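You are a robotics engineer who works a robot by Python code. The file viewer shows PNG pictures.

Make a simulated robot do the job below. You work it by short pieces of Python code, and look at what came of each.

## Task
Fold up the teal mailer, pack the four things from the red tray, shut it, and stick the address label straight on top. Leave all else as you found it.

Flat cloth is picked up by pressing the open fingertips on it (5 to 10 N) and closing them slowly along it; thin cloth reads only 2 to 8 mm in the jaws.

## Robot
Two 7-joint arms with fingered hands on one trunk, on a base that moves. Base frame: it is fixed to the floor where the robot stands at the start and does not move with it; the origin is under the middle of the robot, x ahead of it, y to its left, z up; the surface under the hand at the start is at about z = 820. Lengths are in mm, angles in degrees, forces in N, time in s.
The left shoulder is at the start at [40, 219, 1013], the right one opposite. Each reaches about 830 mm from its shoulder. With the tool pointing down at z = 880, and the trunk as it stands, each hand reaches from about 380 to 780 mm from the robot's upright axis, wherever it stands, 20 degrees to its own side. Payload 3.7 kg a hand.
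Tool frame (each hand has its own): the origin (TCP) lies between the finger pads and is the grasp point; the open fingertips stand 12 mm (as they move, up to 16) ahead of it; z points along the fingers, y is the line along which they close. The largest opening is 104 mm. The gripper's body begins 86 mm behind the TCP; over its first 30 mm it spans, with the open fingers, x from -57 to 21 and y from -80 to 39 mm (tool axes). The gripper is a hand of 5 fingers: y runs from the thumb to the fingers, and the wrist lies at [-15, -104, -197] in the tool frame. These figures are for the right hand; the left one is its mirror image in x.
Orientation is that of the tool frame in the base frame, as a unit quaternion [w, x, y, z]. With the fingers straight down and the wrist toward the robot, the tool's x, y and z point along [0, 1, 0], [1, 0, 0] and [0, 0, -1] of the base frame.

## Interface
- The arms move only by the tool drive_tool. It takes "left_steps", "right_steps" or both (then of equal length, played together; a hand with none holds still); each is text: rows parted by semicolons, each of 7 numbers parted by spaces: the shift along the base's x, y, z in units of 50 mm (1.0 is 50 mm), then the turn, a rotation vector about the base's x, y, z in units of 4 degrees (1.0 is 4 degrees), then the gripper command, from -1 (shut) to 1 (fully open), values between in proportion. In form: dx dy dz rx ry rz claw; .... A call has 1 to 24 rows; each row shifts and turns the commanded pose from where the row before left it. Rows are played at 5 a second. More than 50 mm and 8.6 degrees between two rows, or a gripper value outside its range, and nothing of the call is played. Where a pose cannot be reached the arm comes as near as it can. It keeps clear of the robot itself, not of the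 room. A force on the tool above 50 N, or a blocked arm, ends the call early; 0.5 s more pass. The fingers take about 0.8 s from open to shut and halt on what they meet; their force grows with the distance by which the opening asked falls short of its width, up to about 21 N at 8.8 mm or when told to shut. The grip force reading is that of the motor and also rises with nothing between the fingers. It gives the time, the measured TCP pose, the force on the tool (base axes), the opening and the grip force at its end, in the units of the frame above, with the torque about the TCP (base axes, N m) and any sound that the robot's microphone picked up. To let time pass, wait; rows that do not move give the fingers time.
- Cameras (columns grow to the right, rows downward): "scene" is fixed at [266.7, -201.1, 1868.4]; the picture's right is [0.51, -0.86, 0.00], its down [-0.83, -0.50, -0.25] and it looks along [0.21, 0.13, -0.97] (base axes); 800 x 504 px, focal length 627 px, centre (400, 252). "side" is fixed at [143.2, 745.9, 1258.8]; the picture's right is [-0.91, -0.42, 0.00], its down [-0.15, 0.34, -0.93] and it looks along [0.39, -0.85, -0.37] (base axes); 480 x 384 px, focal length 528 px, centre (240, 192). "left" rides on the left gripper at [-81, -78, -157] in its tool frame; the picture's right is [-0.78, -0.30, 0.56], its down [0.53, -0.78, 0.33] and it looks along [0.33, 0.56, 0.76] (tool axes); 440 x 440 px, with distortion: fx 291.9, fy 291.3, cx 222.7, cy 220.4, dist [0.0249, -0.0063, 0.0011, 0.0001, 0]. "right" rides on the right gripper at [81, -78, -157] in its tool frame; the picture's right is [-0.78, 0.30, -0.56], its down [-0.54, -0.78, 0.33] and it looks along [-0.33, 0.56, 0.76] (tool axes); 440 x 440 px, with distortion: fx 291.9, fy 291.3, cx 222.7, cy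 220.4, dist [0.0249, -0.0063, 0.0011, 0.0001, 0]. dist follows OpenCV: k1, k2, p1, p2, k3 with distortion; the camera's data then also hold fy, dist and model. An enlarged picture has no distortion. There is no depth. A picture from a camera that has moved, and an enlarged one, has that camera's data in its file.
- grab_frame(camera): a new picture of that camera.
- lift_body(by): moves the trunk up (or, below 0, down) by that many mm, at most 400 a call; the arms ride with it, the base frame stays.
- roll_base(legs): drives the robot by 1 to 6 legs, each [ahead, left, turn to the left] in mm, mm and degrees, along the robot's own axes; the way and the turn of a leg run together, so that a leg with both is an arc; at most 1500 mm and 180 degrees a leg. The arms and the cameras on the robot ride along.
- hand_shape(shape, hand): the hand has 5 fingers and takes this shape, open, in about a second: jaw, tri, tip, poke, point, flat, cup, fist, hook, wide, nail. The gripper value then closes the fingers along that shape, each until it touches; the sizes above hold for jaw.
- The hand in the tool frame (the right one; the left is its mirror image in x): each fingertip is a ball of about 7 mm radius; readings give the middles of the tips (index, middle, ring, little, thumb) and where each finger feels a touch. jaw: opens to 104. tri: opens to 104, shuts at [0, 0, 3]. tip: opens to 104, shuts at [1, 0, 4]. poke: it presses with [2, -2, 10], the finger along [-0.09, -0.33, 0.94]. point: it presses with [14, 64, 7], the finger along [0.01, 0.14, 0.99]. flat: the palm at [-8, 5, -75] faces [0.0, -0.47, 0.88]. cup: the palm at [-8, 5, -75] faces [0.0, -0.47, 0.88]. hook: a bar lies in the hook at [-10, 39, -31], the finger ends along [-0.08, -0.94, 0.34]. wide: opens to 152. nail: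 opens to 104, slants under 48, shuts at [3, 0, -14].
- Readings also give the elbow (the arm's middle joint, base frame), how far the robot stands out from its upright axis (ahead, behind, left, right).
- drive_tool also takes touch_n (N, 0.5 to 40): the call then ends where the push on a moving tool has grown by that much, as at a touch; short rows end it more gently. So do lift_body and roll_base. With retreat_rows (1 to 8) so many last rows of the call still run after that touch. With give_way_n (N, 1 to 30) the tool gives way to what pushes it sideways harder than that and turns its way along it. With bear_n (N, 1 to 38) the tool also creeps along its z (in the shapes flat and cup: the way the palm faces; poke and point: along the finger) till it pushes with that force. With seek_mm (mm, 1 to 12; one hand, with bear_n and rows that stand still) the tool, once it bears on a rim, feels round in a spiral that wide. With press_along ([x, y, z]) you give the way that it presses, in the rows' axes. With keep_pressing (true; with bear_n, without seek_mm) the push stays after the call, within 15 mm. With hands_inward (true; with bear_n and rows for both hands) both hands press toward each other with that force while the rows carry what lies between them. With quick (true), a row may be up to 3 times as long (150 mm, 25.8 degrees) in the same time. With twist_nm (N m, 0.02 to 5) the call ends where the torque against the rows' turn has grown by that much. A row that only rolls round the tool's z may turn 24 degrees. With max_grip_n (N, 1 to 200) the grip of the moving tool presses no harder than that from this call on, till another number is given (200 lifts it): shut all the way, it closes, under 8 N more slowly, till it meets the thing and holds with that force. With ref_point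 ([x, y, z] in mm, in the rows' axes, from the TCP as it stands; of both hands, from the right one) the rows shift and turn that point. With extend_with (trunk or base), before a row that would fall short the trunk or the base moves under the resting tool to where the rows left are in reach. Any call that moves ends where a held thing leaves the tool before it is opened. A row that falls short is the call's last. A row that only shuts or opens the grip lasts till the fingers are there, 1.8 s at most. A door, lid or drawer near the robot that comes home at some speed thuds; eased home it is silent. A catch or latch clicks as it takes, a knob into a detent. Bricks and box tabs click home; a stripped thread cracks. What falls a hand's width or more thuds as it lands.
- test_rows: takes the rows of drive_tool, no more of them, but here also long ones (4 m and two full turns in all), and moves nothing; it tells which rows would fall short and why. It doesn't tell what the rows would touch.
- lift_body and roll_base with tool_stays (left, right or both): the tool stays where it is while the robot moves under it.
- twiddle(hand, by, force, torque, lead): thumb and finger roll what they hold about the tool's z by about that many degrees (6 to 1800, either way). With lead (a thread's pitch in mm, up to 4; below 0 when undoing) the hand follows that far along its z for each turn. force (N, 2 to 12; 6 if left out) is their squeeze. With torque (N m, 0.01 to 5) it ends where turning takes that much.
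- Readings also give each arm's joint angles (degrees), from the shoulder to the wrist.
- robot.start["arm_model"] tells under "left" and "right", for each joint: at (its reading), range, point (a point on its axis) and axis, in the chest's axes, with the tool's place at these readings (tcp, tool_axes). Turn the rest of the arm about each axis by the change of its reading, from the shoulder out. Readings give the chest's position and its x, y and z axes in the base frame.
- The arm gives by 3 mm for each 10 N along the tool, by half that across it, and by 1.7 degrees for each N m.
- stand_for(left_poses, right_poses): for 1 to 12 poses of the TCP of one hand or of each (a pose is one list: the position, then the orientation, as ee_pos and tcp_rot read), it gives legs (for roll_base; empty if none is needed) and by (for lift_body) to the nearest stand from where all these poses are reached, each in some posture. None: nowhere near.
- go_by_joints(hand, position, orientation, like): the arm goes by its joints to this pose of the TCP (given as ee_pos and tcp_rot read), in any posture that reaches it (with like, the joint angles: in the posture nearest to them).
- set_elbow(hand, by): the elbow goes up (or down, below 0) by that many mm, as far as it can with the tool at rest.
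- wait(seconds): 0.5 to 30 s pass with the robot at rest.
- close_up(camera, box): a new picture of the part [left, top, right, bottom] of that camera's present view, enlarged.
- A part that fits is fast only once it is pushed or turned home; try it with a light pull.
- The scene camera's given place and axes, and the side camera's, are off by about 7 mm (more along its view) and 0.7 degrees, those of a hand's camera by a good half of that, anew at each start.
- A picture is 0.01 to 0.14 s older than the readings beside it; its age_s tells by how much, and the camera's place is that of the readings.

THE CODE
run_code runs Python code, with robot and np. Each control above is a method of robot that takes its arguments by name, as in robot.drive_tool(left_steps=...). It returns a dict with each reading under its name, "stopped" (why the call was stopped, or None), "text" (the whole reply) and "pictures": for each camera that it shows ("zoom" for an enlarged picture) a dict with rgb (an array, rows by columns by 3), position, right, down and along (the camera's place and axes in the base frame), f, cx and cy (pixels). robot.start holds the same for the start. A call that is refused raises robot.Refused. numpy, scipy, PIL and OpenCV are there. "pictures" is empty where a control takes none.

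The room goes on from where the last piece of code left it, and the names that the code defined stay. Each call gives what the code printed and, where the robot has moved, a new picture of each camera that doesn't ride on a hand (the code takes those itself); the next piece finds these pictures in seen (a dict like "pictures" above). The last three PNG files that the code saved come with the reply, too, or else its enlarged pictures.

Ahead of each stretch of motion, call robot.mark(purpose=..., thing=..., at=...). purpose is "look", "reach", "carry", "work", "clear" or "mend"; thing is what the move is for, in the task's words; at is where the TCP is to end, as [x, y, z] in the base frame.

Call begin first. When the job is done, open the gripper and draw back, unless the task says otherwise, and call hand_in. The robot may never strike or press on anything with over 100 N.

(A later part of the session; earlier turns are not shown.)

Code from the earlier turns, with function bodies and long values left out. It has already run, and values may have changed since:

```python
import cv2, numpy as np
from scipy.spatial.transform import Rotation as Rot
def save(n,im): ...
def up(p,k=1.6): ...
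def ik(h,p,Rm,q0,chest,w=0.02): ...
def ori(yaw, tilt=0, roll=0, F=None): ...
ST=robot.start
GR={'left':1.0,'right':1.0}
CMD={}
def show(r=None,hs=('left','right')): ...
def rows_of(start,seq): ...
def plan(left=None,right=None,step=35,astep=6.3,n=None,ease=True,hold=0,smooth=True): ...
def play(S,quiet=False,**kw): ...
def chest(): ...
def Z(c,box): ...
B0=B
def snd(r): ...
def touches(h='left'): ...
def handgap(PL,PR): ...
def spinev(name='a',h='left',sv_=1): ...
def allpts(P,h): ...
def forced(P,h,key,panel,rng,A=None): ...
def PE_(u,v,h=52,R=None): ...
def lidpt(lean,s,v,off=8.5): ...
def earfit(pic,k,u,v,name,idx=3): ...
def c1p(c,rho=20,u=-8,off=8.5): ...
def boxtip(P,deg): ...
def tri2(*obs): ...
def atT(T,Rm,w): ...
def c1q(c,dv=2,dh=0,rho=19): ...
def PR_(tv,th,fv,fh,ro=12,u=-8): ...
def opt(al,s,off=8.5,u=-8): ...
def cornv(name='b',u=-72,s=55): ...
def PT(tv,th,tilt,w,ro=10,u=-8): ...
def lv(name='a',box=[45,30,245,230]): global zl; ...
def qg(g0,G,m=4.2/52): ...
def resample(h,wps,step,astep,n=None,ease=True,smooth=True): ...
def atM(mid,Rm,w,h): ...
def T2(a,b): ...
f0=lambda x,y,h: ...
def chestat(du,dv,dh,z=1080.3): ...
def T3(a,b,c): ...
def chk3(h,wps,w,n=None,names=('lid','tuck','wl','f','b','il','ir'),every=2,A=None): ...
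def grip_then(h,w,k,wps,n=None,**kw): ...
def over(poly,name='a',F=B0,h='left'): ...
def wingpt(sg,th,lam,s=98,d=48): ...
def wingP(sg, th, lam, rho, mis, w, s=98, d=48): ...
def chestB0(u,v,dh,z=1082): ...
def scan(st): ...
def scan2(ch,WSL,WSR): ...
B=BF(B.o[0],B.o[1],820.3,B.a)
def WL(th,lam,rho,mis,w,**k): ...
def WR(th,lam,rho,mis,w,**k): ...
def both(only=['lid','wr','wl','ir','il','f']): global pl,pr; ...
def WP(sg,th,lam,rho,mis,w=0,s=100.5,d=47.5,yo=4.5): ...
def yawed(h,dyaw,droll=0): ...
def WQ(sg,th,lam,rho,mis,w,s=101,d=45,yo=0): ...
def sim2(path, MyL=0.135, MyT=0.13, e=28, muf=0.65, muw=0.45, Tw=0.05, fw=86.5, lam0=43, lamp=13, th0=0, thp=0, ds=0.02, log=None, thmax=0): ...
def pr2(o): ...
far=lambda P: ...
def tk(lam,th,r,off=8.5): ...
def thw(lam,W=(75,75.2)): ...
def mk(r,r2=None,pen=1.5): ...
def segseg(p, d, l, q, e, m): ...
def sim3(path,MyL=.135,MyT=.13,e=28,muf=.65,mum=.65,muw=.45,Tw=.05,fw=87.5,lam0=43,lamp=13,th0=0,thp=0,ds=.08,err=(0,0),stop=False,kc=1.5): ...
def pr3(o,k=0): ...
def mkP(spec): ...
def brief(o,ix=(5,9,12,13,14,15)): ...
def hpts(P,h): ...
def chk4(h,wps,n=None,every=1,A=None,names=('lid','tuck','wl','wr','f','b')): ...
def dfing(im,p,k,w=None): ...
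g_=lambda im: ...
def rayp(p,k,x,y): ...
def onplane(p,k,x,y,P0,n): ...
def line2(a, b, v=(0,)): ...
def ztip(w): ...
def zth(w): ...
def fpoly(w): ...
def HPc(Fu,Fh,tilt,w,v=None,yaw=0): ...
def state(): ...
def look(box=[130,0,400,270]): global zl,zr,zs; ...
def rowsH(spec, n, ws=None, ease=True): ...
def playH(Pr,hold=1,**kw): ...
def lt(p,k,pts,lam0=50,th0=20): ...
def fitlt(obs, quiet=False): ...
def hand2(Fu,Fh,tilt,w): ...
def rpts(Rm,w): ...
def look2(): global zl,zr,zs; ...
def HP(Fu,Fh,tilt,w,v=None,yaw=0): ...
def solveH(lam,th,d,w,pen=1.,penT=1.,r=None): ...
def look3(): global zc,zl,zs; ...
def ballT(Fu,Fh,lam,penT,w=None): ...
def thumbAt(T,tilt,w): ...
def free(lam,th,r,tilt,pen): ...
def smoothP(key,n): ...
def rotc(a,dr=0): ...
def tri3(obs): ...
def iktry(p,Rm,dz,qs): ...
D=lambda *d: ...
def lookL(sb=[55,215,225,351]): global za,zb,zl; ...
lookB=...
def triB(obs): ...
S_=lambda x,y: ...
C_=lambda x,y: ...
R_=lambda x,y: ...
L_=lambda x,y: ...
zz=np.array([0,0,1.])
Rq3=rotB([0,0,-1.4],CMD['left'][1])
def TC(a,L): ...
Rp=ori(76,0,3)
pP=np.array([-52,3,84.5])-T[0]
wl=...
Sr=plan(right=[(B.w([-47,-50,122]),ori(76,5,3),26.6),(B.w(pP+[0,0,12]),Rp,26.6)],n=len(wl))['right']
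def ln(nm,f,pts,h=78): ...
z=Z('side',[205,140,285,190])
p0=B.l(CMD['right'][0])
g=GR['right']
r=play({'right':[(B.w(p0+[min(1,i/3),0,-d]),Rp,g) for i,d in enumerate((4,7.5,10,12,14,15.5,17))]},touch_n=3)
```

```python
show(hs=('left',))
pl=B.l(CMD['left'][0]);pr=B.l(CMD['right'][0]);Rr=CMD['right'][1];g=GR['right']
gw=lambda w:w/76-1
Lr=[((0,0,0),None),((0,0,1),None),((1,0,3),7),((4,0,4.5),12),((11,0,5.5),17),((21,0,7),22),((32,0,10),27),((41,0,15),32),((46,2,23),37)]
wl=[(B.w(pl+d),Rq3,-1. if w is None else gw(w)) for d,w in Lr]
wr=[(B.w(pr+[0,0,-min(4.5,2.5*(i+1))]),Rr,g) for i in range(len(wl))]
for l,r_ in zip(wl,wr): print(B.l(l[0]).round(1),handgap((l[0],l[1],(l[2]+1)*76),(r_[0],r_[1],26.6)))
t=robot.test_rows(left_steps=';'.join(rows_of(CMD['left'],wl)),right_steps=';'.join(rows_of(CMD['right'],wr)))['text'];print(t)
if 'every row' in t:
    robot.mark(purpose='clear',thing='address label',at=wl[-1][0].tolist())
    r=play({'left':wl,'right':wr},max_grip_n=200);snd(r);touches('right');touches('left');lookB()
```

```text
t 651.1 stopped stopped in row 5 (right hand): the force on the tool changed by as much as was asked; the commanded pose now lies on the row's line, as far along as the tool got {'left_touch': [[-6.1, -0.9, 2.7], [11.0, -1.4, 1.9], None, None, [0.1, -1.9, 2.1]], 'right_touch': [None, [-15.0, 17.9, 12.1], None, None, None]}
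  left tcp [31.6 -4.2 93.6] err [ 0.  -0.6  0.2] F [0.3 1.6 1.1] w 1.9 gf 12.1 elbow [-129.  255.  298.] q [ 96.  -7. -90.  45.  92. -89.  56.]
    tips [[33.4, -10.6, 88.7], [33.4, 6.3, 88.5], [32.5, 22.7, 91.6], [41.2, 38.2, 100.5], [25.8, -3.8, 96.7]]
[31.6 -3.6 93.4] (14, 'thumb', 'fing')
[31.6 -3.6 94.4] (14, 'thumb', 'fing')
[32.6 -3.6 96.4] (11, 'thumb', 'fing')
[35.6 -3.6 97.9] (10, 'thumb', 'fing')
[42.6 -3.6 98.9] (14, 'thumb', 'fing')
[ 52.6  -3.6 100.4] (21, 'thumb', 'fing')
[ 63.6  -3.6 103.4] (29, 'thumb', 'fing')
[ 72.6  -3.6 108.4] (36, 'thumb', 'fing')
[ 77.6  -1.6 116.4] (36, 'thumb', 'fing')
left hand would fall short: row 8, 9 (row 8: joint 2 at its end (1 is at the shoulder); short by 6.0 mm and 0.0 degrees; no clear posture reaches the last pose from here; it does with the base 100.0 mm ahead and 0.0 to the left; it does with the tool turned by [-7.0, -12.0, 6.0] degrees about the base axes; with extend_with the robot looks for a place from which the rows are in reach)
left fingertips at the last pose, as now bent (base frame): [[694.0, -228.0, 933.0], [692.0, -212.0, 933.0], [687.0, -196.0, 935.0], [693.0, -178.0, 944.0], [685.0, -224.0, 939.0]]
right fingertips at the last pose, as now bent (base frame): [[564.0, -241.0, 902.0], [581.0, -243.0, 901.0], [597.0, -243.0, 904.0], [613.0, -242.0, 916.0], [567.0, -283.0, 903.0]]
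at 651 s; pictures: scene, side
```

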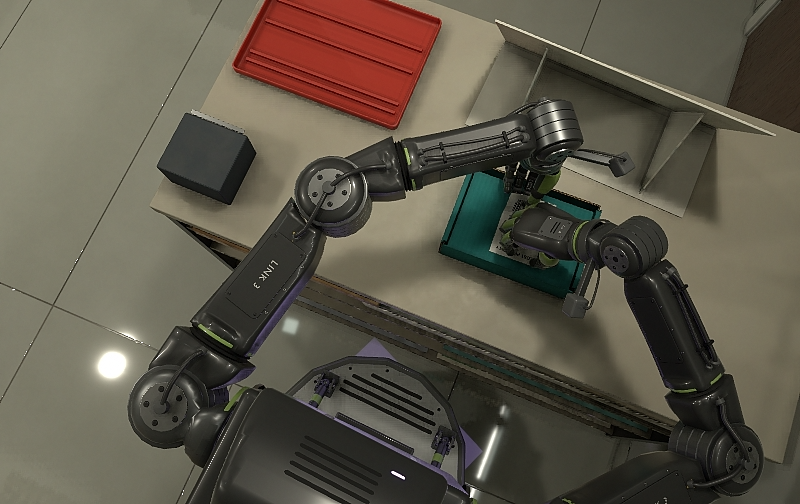

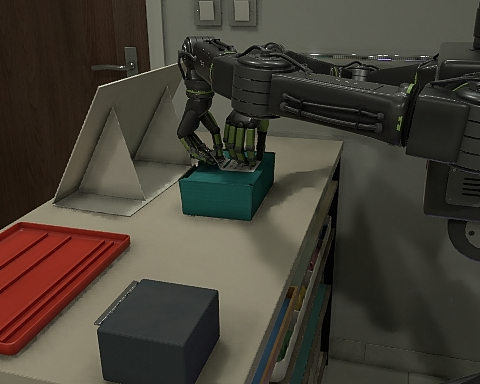

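```python
Lr=[((0,0,0),None,0),((0,0,1),None,0),((1,0,3),7,0),((4,0,4.5),12,0),((11,0,5.5),17,0),((21,0,7),22,1),((31,1,11),27,4),((37,4,19),32,8),((39,9,30),37,12)]
wl=[(B.w(pl+d),Rq3@Rot.from_euler('x',-t_,degrees=True).as_matrix(),-1. if w is None else gw(w)) for d,w,t_ in Lr]
print(((wl[-1][1])[:,2]@B.R).round(2),(Rq3[:,2]@B.R).round(2))
for l,r_ in zip(wl,wr): print(B.l(l[0]).round(1),handgap((l[0],l[1],(l[2]+1)*76),(r_[0],r_[1],26.6)))
t=robot.test_rows(left_steps=';'.join(rows_of(CMD['left'],wl)),right_steps=';'.join(rows_of(CMD['right'],wr)))['text'];print(t)
if 'every row' in t and abs((wl[-1][1][:,2]@B.R)[0])<0.45:
    robot.mark(purpose='clear',thing='address label',at=wl[-1][0].tolist())
    r=play({'left':wl,'right':wr},max_grip_n=200);snd(r);touches('right');touches('left');lookB()
```

```text
[-0.4 -0.  -0.9] [-0.6 -0.  -0.8]
[31.6 -3.6 93.4] (14, 'thumb', 'fing')
[31.6 -3.6 94.4] (14, 'thumb', 'fing')
[32.6 -3.6 96.4] (11, 'thumb', 'fing')
[35.6 -3.6 97.9] (10, 'thumb', 'fing')
[42.6 -3.6 98.9] (14, 'thumb', 'fing')
[ 52.6  -3.6 100.4] (21, 'thumb', 'fing')
[ 62.6  -2.6 104.4] (28, 'thumb', 'fing')
[ 68.6   0.4 112.4] (30, 'thumb', 'fing')
[ 70.6   5.4 123.4] (26, 'thumb', 'fing')
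every row is in reach
left fingertips at the last pose, as now bent (base frame): [[687.0, -222.0, 940.0], [685.0, -206.0, 940.0], [680.0, -190.0, 942.0], [683.0, -173.0, 952.0], [677.0, -218.0, 945.0]]
right fingertips at the last pose, as now bent (base frame): [[564.0, -241.0, 902.0], [581.0, -243.0, 901.0], [597.0, -243.0, 904.0], [613.0, -242.0, 916.0], [567.0, -283.0, 903.0]]
t 653.4 stopped None {'right_touch': [None, [-15.4, 18.0, 11.1], None, None, None]}
  left tcp [ 68.5   4.9 123.5] err [-2.1 -0.5  0.1] F [1.  0.6 0.2] w 37.8 gf 0.1 elbow [-130.  268.  320.] q [100.  -4. -91.  49.  86. -84.  58.]
    tips [[92.0, -1.7, 110.7], [91.1, 14.6, 110.4], [93.3, 31.6, 113.3], [99.4, 47.1, 123.1], [43.1, 5.6, 130.0]]
  right tcp [-48.6 -19.5  89.3] err [ 1.8 -0.3  3.5] F [ 1.9 -0.2  6.8] w 26.4 gf 0.2 elbow [-252. -321.  201.] q [ 72.  44. -62. 102.  99. -75. -26.]
    tips [[-49.3, 1.5, 85.4], [-33.6, -3.5, 84.9], [-17.0, -5.6, 88.6], [-0.8, -7.6, 99.5], [-54.6, -39.4, 86.3]]
sound: []
touch 1 [-29.8  -5.7  77.6]
at 653 s; pictures: scene, side, c.png, b.png, a.png
```

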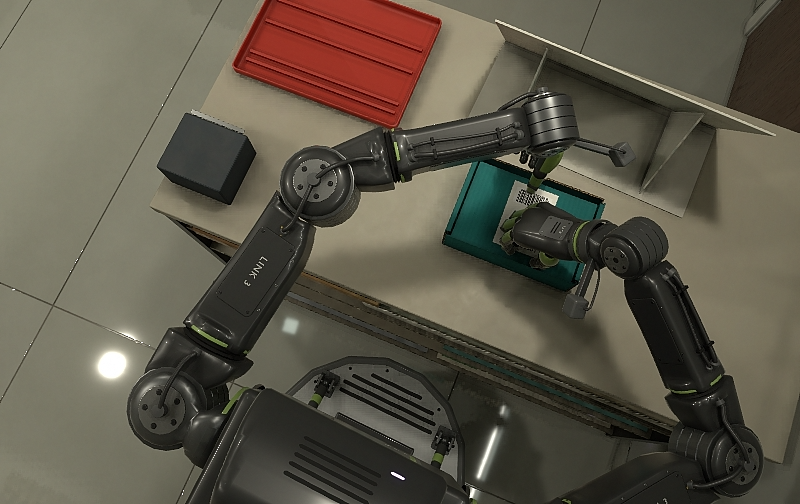

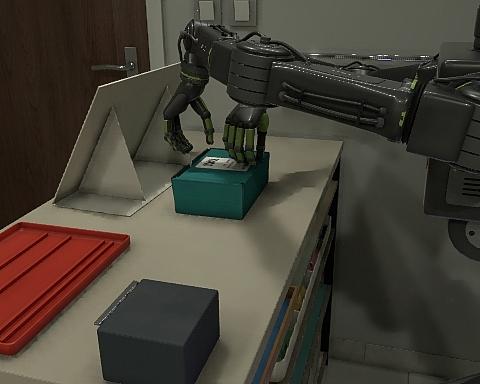

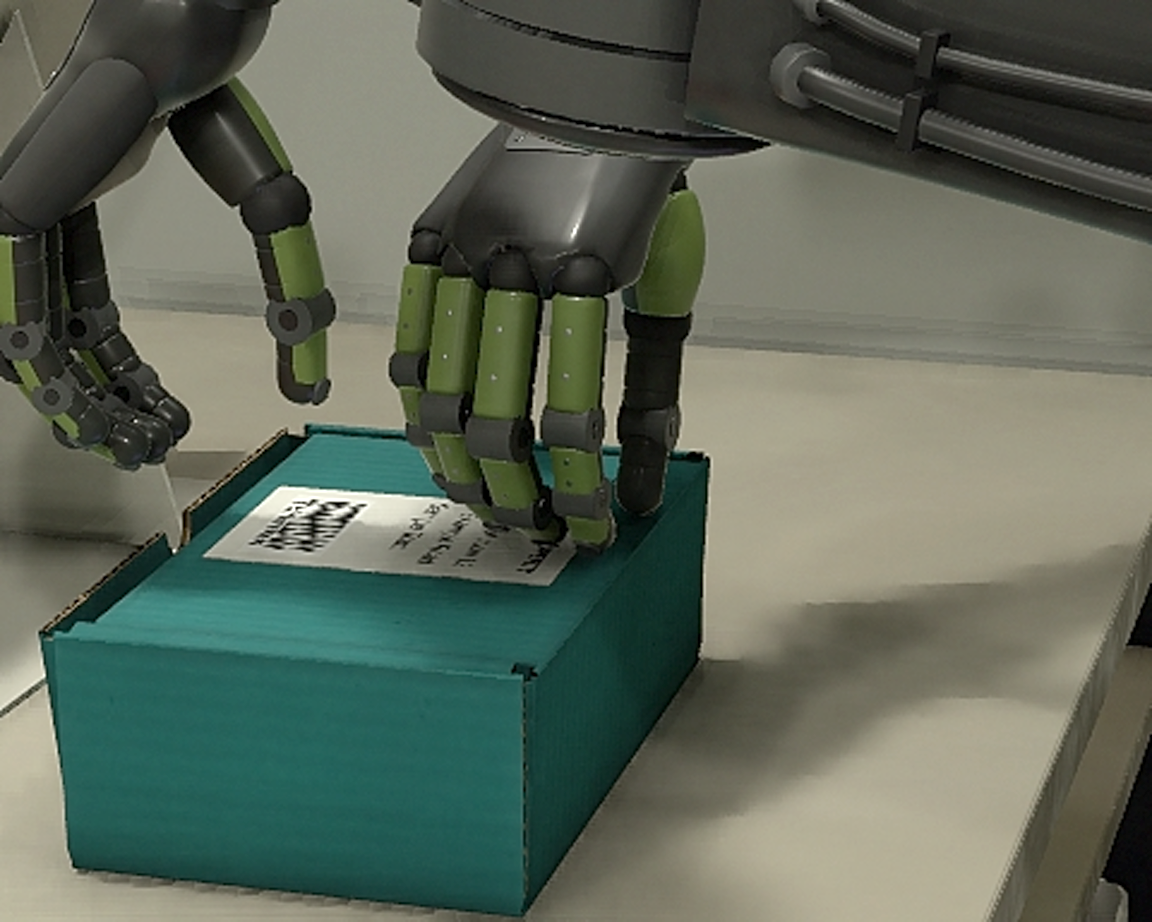

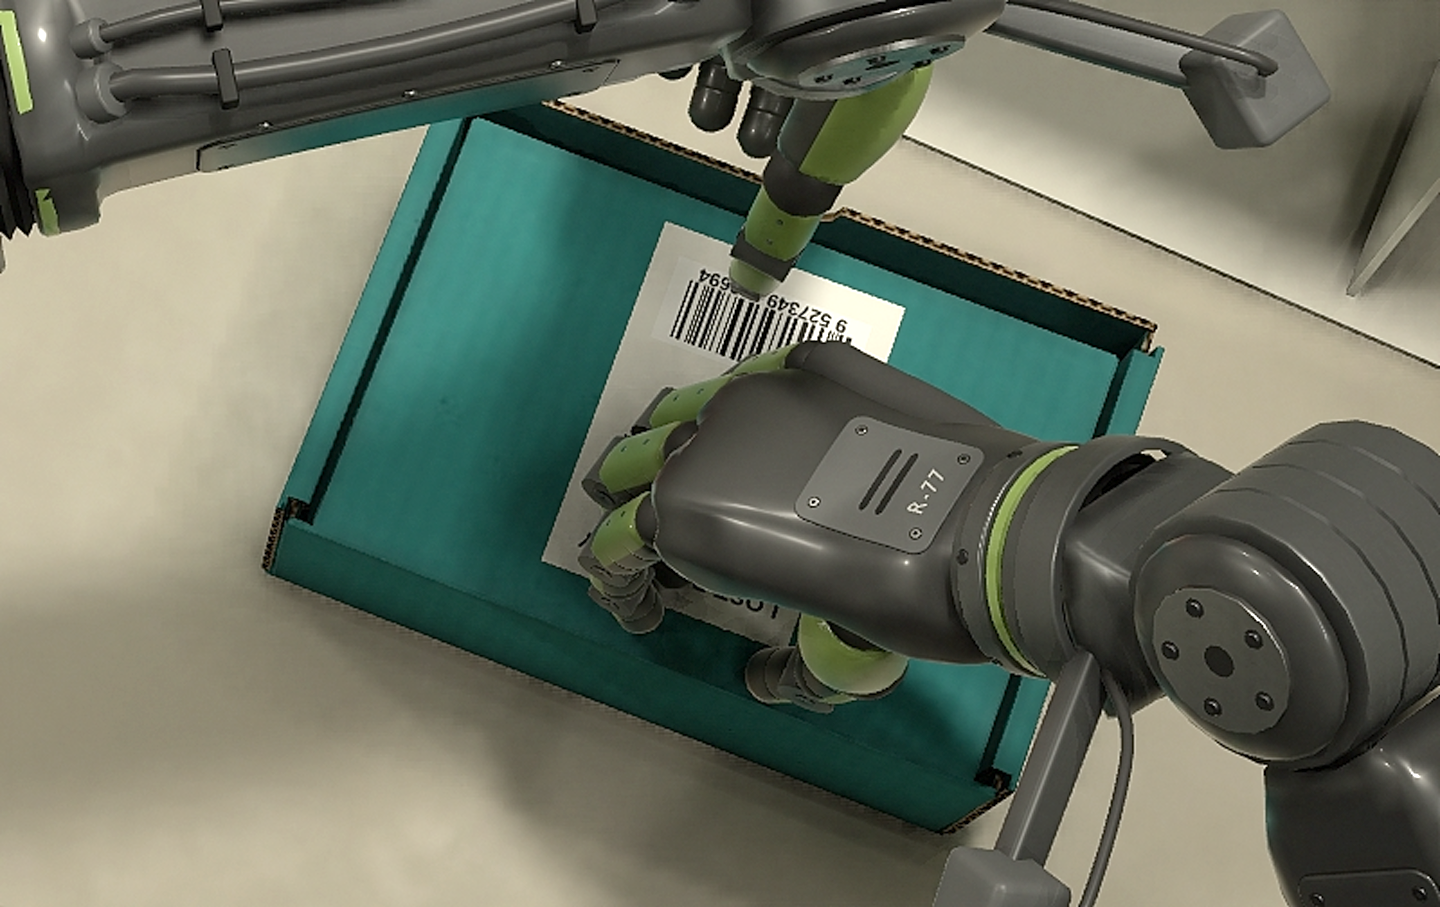

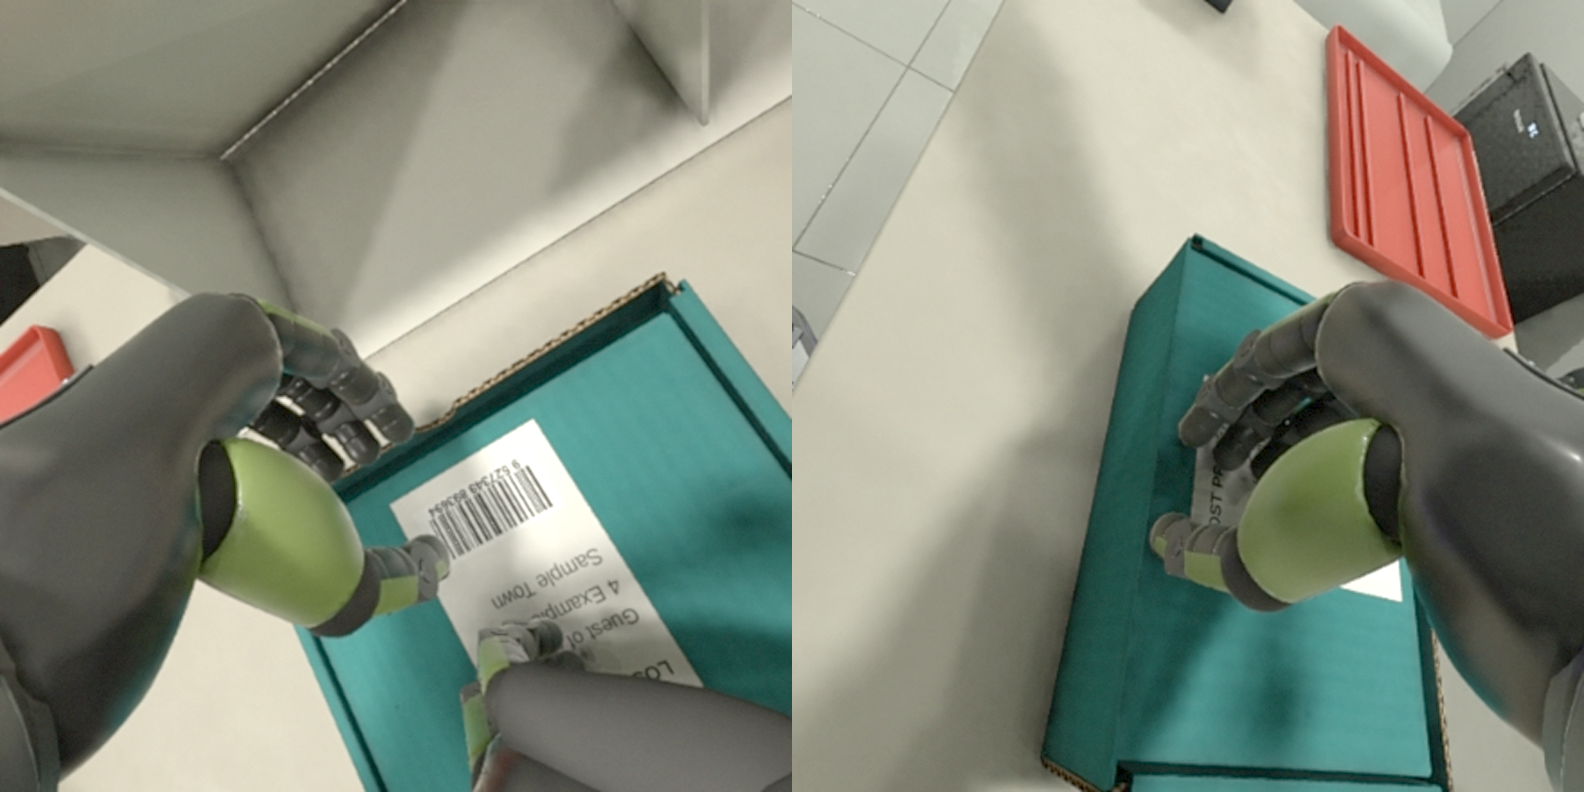

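```python
ln('C lid left edge',C_,[(312,524),(477,116)])
ln('C hinge',C_,[(312,524),(992,788)])
ln('C label left',C_,[(541,560),(665,222)])
ln('C label far',C_,[(665,222),(905,307)])
ln('C lid front',C_,[(477,116),(1118,356)],76)
ln('L label far',L_,[(390,503),(532,419)])
ln('L label right',L_,[(702,686),(532,419)])
ln('L lid right',L_,[(790,480),(666,311)])
tl=np.array([[6,20.3,4],[-11,20.3,4]]);tl=np.array(tl0:=((np.array([[-52.0,3.0,84.5],[-35.8,-0.3,83.4],[-19.6,-4.0,87.5],[-3.4,-6.0,98.2],[-56.3,-38.6,85.7]])-pP)@B.R.T)@Rp)
for o in [(76,0,3),(76,-4,0),(76,-4,-1),(76,-4,6),(76,-4,7)]:
    T=(tl@ori(*o).T)@B.R;print(o,(T-T[0]).round(1).tolist())
S=chk4('left',[(B.w([60,45,175]),ori(-3,-14,0),60),(B.w([10,160,225]),ori(-8,-3,0),110),(B.w([-60,260,235]),ori(-12,8,0),152)],n=12,every=2)
print([round(s[2],2) for s in S])
```

```text
C lid left edge [[-57.5, 103.6, 78.0], [82.3, 99.4, 78.0]] -1.73
C hinge [[-57.5, 103.6, 78.0], [-62.8, -108.6, 78.0]] -1.42
C label left [[-44.0, 36.4, 78.0], [69.9, 34.9, 78.0]] -0.78
C label far [[69.9, 34.9, 78.0], [69.7, -41.4, 78.0]] -0.18
C lid front [[83.1, 99.4, 76.0], [78.3, -106.4, 76.0]] -1.33
L label far [[71.1, 33.5, 78.0], [69.8, -42.0, 78.0]] -0.95
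L label right [[-45.6, -41.4, 78.0], [69.8, -42.0, 78.0]] -0.33
L lid right [[4.1, -106.6, 78.0], [78.2, -107.7, 78.0]] -0.87
(76, 0, 3) [[0.0, 0.0, 0.0], [16.2, -3.3, -1.1], [32.4, -7.0, 3.0], [48.6, -9.0, 13.7], [-4.3, -41.6, 1.2]]
(76, -4, 0) [[0.0, 0.0, 0.0], [16.2, -3.3, -0.3], [32.3, -6.6, 4.6], [48.1, -7.7, 16.0], [-4.3, -41.4, 4.4]]
(76, -4, -1) [[0.0, 0.0, 0.0], [16.2, -3.3, 0.0], [32.2, -6.6, 5.2], [47.8, -7.6, 16.9], [-4.4, -41.4, 4.5]]
(76, -4, 6) [[0.0, 0.0, 0.0], [16.1, -3.3, -2.0], [32.6, -6.7, 1.2], [49.5, -8.1, 10.9], [-3.9, -41.5, 3.8]]
(76, -4, 7) [[0.0, 0.0, 0.0], [16.1, -3.3, -2.3], [32.6, -6.7, 0.6], [49.7, -8.1, 10.0], [-3.8, -41.5, 3.6]]
0 [ 68.  17. 143.] 53 [(47, 'fing', 'f'), (52, 'fing', 'lid')] (229, 'lid') 19 elb [-140.  205.  331.] [102, -2, -91, 54, 85, -85, 60] e0
2 [ 59.  48. 177.] 89 [(82, 'fing', 'f'), (86, 'fing', 'lid')] (262, 'lid') 41 elb [-143.  246.  354.] [106, 6, -90, 67, 83, -86, 63] e0
4 [ 41.  96. 205.] 118 [(114, 'fing', 'f'), (116, 'fing', 'lid')] (291, 'lid') 98 elb [-154.  310.  370.] [109, 17, -89, 83, 82, -87, 66] e0
6 [ 13. 154. 224.] 152 [(152, 'fing', 'f'), (155, 'fing', 'lid')] (314, 'lid') 162 elb [-180.  379.  375.] [112, 30, -88, 100, 80, -87, 67] e0
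8 [-17. 204. 231.] 152 [(179, 'fing', 'f'), (181, 'fing', 'lid')] (332, 'lid') 196 elb [-214.  436.  368.] [113, 42, -86, 115, 78, -86, 68] e0
10 [-46. 243. 235.] 152 [(208, 'fing', 'lid'), (208, 'fing', 'wl')] (352, 'lid') 227 elb [-251.  480.  357.] [115, 53, -84, 126, 77, -85, 68] e0
11 [-60. 260. 235.] 152 [(220, 'fing', 'lid'), (220, 'fing', 'wl')] (363, 'lid') 242 elb [-271.  498.  349.] [115, 58, -83, 131, 77, -84, 67] e0
[np.float64(-0.3), np.float64(-0.07), np.float64(0.18), np.float64(0.35), np.float64(0.55), np.float64(0.75), np.float64(1.0), np.float64(1.0), np.float64(1.0), np.float64(1.0), np.float64(1.0), np.float64(1.0)]
at 653 s; pictures: none, as the robot has not moved
```

```python
Rw=ori(76,-4,-0.5);Tw=(tl@Rw.T)@B.R
hc=83.2
def WP(u,v,R_m=None,h=hc):
    R_m=Rw if R_m is None else R_m
    return (B.w(np.array([u,v,h])-((tl@R_m.T)@B.R)[0]),R_m,GR['right'])
print('index cmd now',B.l(CMD['right'][0])+((tl@CMD['right'][1].T)@B.R)[0])
pathA=[(-47,5,ori(76,-1.3,2),82.6),(-42,13,ori(76,-2.7,0.7),83),(-37,22),(-34,29),(-33.5,25),(-33.5,15),(-33.7,3),(-34,-9),(-34.2,-20),(-34.4,-28),(-34.5,-32)]
wr=[WP(*p) for p in pathA]
Sl=plan(left=[(B.w([60,45,175]),ori(-3,-14,0),50),(B.w([28,125,212]),ori(-7,-5,0),80),(B.w([-15,205,225]),ori(-11,6,0),104)],n=len(wr))['left']
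for l,r_ in zip(Sl,wr): print(B.l(l[0]).round(0),round((l[2]+1)*76),B.l(r_[0]).round(1),handgap((l[0],l[1],(l[2]+1)*76),(r_[0],r_[1],26.6)))
t=robot.test_rows(left_steps=';'.join(rows_of(CMD['left'],Sl)),right_steps=';'.join(rows_of(CMD['right'],wr)))['text'];print(t)
```

```text
index cmd now [-51.1   1.8  81.8]
[ 69.  15. 140.] 47 [-46.3 -15.9  87.1] (17, 'thumb', 'fing')
[ 66.  26. 156.] 58 [-41.3  -7.8  88.1] (7, 'thumb', 'fing')
[ 61.  41. 172.] 70 [-36.4   1.4  88.8] (7, 'thumb', 'fing')
[ 55.  59. 185.] 82 [-33.4   8.4  88.8] (26, 'thumb', 'fing')
[ 46.  82. 197.] 95 [-32.9   4.4  88.8] (49, 'cam', 'wrist')
[ 36. 107. 207.] 108 [-32.9  -5.6  88.8] (80, 'cam', 'wrist')
[ 25. 131. 213.] 120 [-33.1 -17.6  88.8] (115, 'cam', 'wrist')
[ 14. 153. 218.] 129 [-33.4 -29.6  88.8] (150, 'cam', 'wrist')
[  4. 172. 222.] 138 [-33.6 -40.6  88.8] (176, 'fing', 'fing')
[ -6. 189. 224.] 145 [-33.8 -48.6  88.8] (198, 'fing', 'fing')
[-15. 205. 225.] 152 [-33.9 -52.6  88.8] (216, 'fing', 'fing')
every row is in reach
left fingertips at the last pose, as now bent (base frame): [[591.0, -41.0, 1045.0], [591.0, -24.0, 1045.0], [591.0, -7.0, 1048.0], [592.0, 8.0, 1061.0], [539.0, -34.0, 1040.0]]
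right fingertips at the last pose, as now bent (base frame): [[586.0, -272.0, 904.0], [603.0, -274.0, 904.0], [619.0, -273.0, 908.0], [635.0, -271.0, 920.0], [588.0, -313.0, 908.0]]
at 653 s; pictures: scene, side
```

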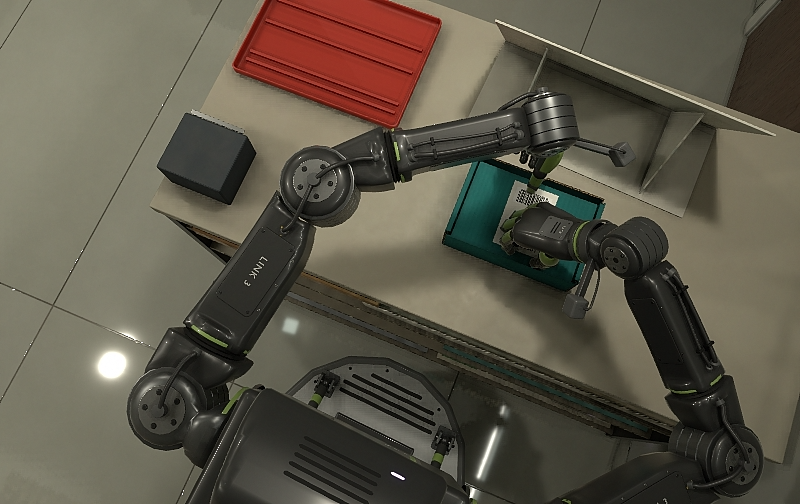

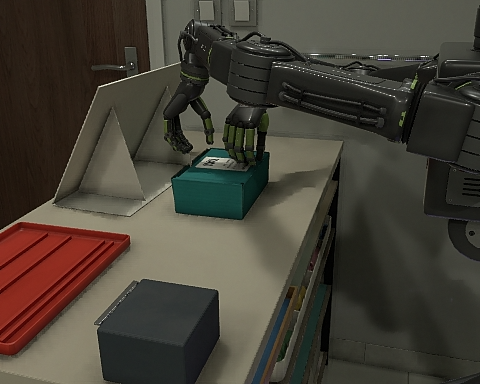

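```python
pathA=[(-50,2,ori(76,-0.7,2.5),82.9)]+[(-47,6,ori(76,-1.8,1.6),82.9)]+pathA[1:]
wr=[WP(*p) for p in pathA]
Sl=plan(left=[(B.w([64,50,175]),ori(-3,-14,0),50),(B.w([32,128,212]),ori(-7,-5,0),80),(B.w([-15,210,225]),ori(-11,6,0),104)],n=len(wr))['left']
ws=[37,37,37,45,58,74,92,110,126,138,147,152]
Sl=[(l[0],l[1],gw(w)) for l,w in zip(Sl,ws)]
gaps=[handgap((l[0],l[1],(l[2]+1)*76),(r_[0],r_[1],26.6))[0] for l,r_ in zip(Sl,wr)];print(gaps)
t=robot.test_rows(left_steps=';'.join(rows_of(CMD['left'],Sl)),right_steps=';'.join(rows_of(CMD['right'],wr)))['text'];print(t[:200])
if 'every row' in t and min(gaps)>=18:
    robot.mark(purpose='work',thing='address label',at=wr[-1][0].tolist())
    r=play({'left':Sl,'right':wr});snd(r);touches('right');lookB()
```

```text
[25, 26, 24, 26, 40, 65, 95, 128, 158, 183, 204, 220]
every row is in reach
left fingertips at the last pose, as now bent (base frame): [[590.0, -36.0, 1044.0], [591.0, -19.0, 1044.0], [591.0, -2.0, 1048.0], [592.0, 13.0, 1060.0], [539.0, -29.0, 1040.0]]
t 657.0 stopped None {'right_touch': [[9.1, 19.9, 12.4], [-7.2, 19.2, 12.2], None, None, None]}
  left tcp [-13.5 210.9 223.8] err [ 1.5  0.9 -1.2] F [-0.2  0.   0. ] w 151.6 gf 0.0 elbow [-201.  530.  365.] q [114.  45. -89. 119.  74. -82.  70.]
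    tips [[63.8, 189.5, 246.1], [68.5, 206.6, 245.0], [72.4, 222.3, 248.6], [68.1, 242.5, 268.8], [-97.1, 226.9, 230.4]]
  right tcp [-33.3 -50.1  90.6] err [0.7 2.5 1.8] F [-0.3  1.1  4.1] w 26.4 gf 0.1 elbow [-253. -327.  208.] q [ 74.  45. -62.  99.  97. -78. -30.]
    tips [[-35.0, -30.5, 86.4], [-17.6, -33.8, 85.3], [-1.7, -36.1, 90.0], [14.1, -37.2, 101.6], [-37.6, -70.7, 89.1]]
sound: []
touch 0 [-37.4 -29.4  76.9]
touch 1 [-21.7 -34.   77.3]
at 657 s; pictures: scene, side, c.png, b.png, a.png
```

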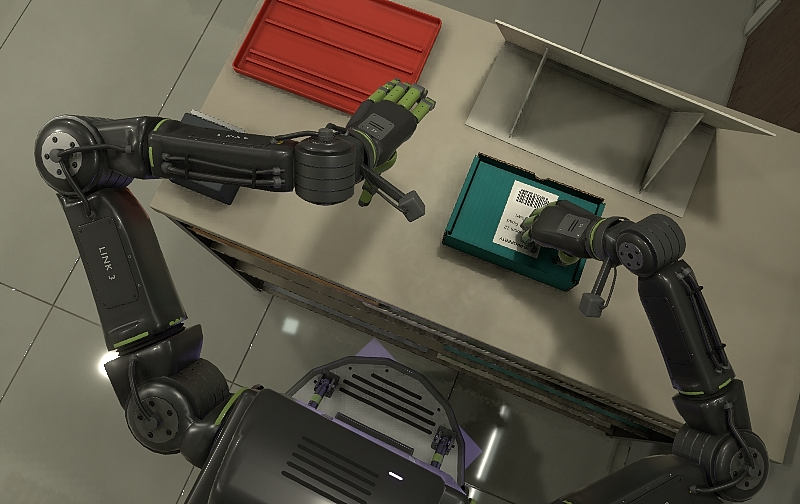

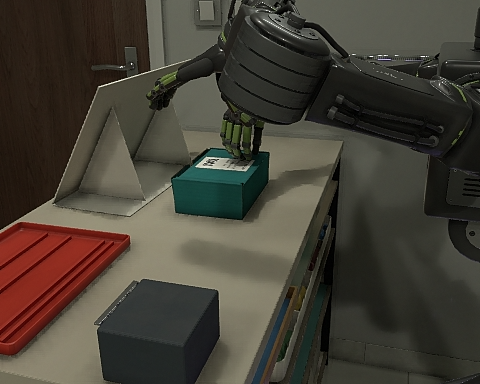

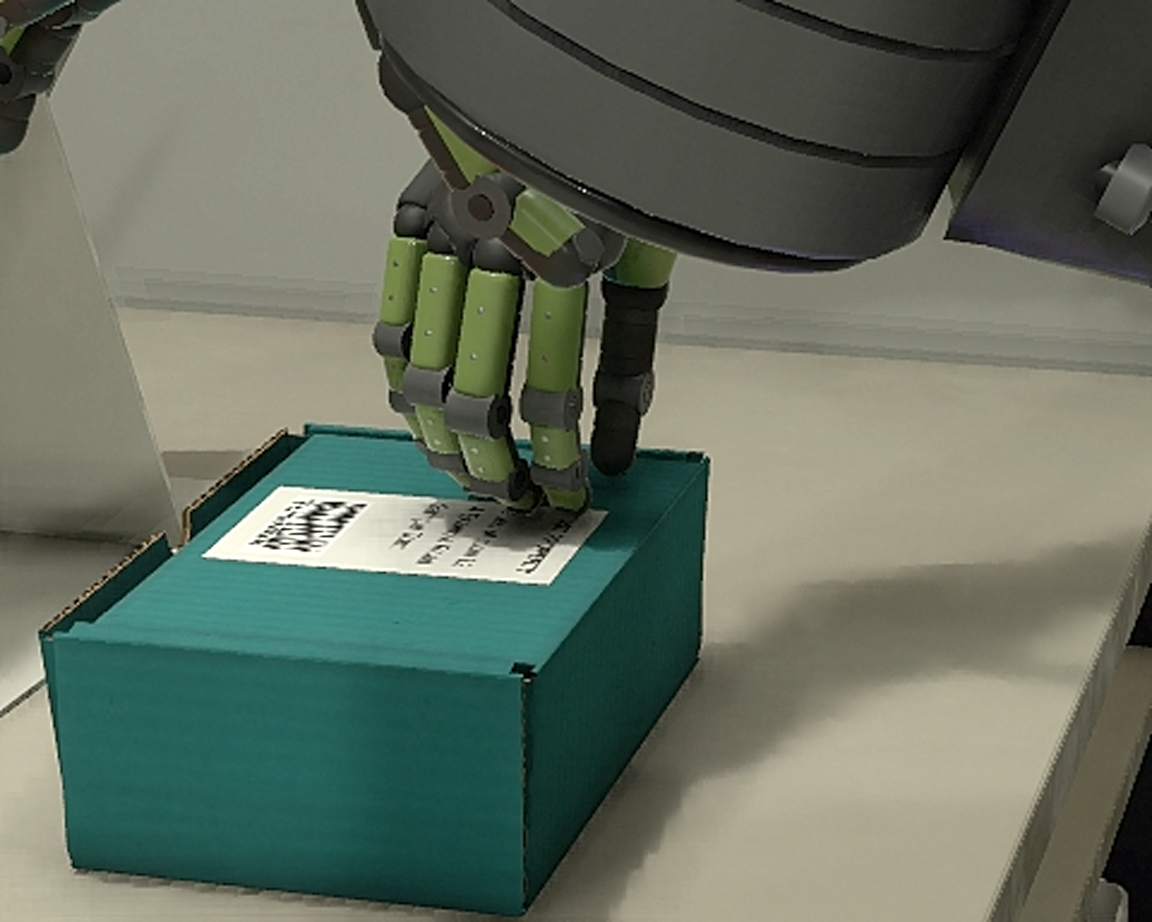

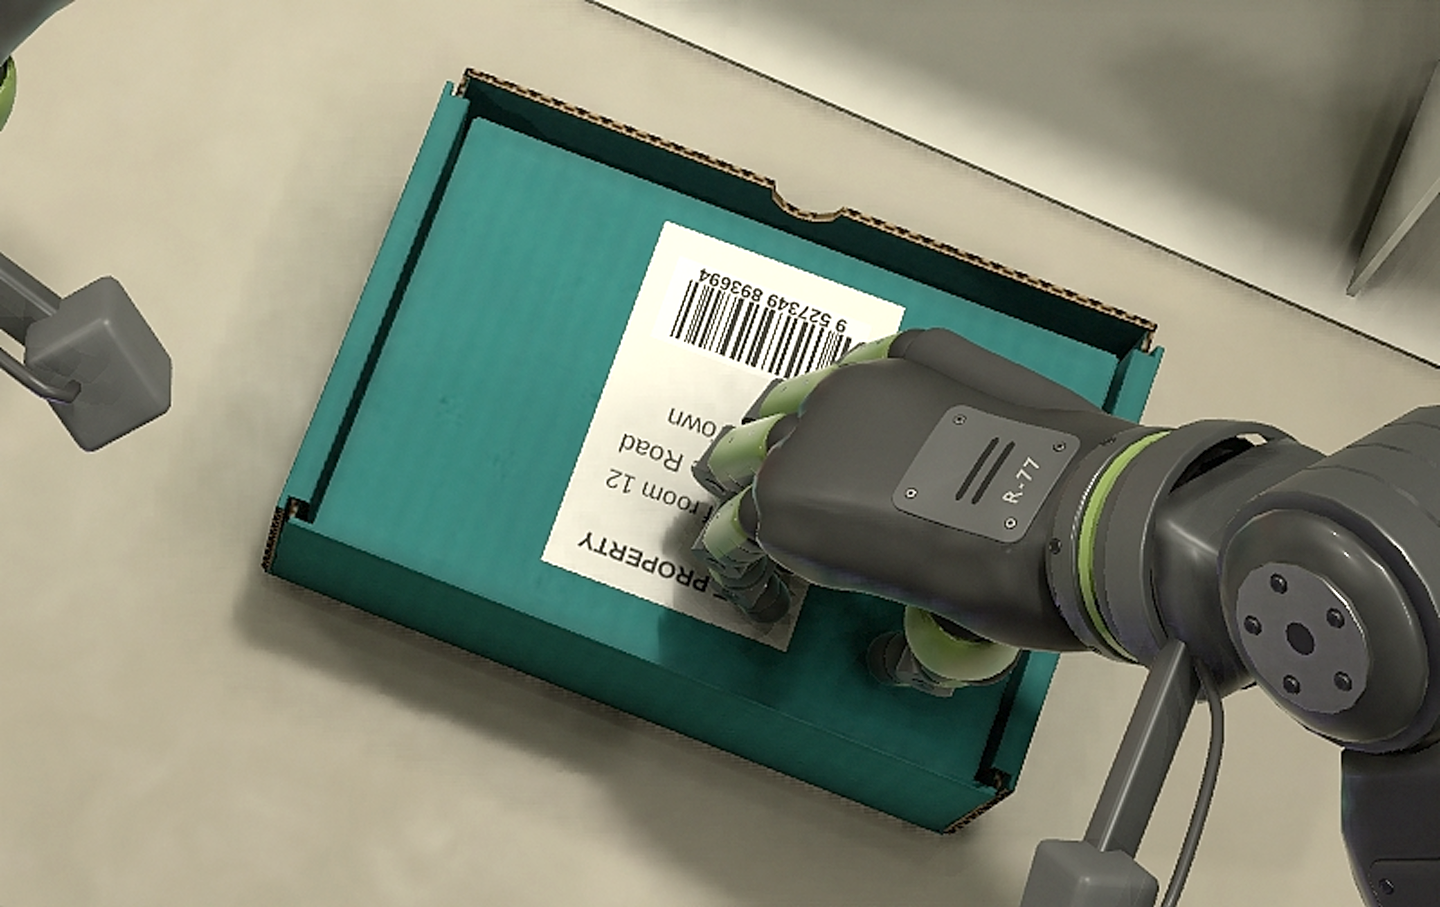

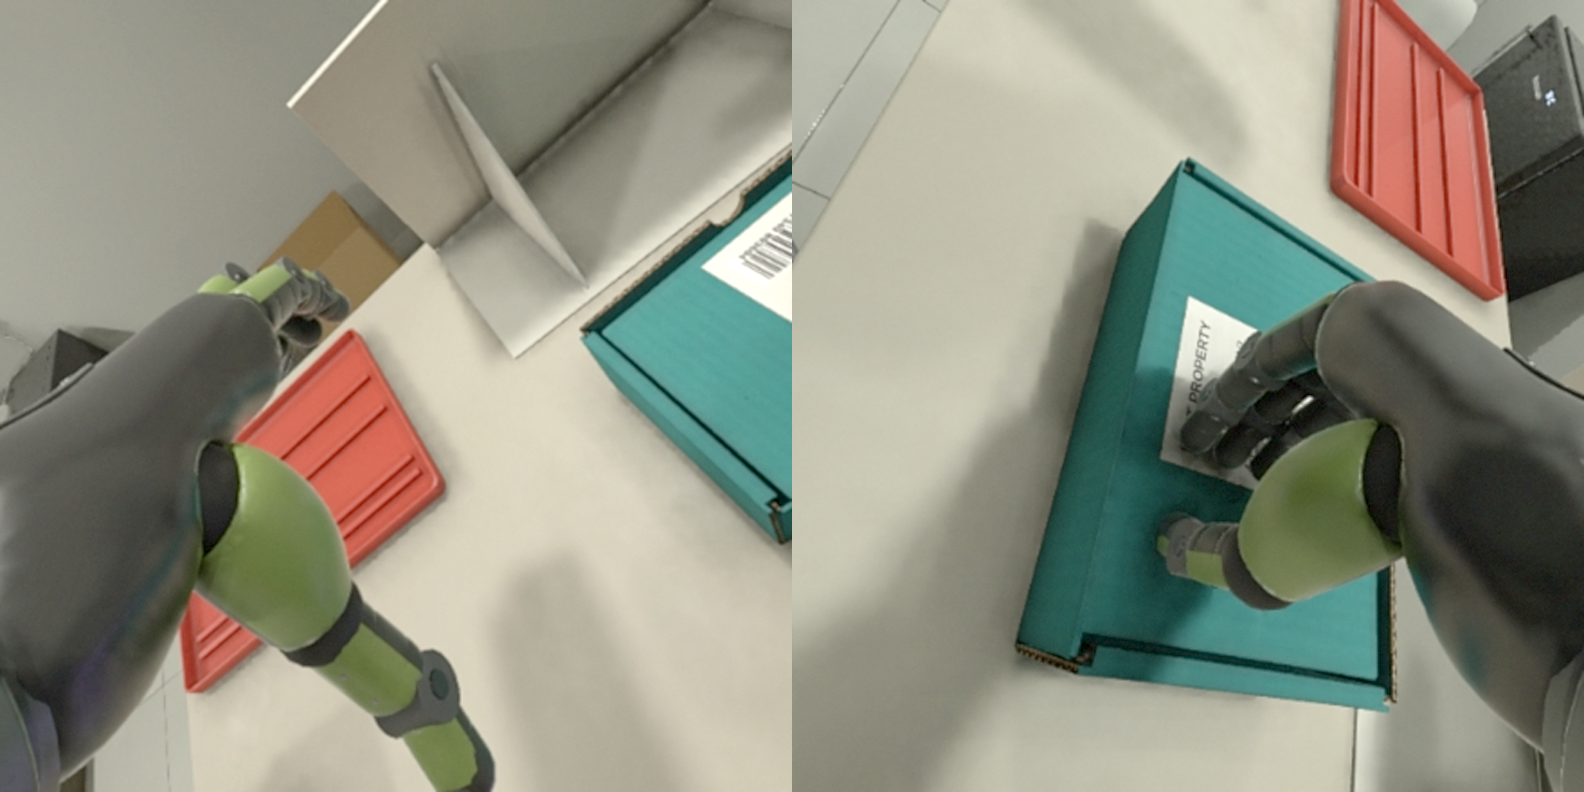

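```python
pathB=[(-27,-33),(-16,-33.5),(-5,-33.5),(3,-32),(6,-24),(6.3,-12),(6.6,1),(6.9,14),(7.2,25),(12,31),(23,31.5),(34,31.3),(42,30),(45,23),(45,12),(44.7,0),(44.4,-12),(44.2,-23),(44,-30),(44,-33)]
wr=[WP(*p) for p in pathB]
t=robot.test_rows(right_steps=';'.join(rows_of(CMD['right'],wr)))['text'];print(t[:300])
q=np.array(ST['right_joint angles'])
for r_ in wr[::4]+[wr[-1]]:
    q,e_,pts=ik('right',r_[0],r_[1],q,chest());print(q.round(),B0.l(pts[3]).round(),round(e_,1))
if 'every row' in t:
    robot.mark(purpose='work',thing='address label',at=wr[-1][0].tolist())
    r=play({'right':wr},bear_n=3.5,press_along=[0,0,-1]);snd(r);touches('right');lookB()
```

```text
every row is in reach
right fingertips at the last pose, as now bent (base frame): [[663.0, -261.0, 905.0], [680.0, -261.0, 904.0], [696.0, -261.0, 908.0], [712.0, -259.0, 920.0], [667.0, -301.0, 908.0]]
[ 74.  44. -62.  97.  97. -79. -31.] [-241. -407.  209.] 0.0
[ 76.  38. -63.  88.  96. -80. -35.] [-220. -383.  212.] 0.0
[ 77.  33. -65.  88.  93. -78. -29.] [-201. -356.  212.] 0.0
[ 79.  27. -65.  77.  94. -79. -35.] [-186. -331.  217.] 0.0
[ 78.  32. -64.  76.  95. -81. -39.] [-197. -352.  217.] 0.0
[ 78.  34. -63.  76.  96. -81. -42.] [-204. -362.  217.] 0.0
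t 661.5 stopped None {'right_touch': [[10.2, 20.0, 11.6], None, None, None, None]}
  right tcp [ 44.1 -52.9  89.1] err [0. 0. 0.] F [0.4 1.7 2.5] w 26.4 gf 0.1 elbow [-212. -281.  212.] q [ 76.  34. -61.  76.  95. -82. -42.]
    tips [[43.5, -32.8, 84.2], [57.9, -36.5, 84.4], [75.7, -38.9, 88.4], [91.5, -39.9, 100.0], [39.8, -73.5, 87.7]]
sound: []
touch 0 [ 38.9 -31.9  76.1]
at 662 s; pictures: scene, side, c.png, b.png, a.png
```

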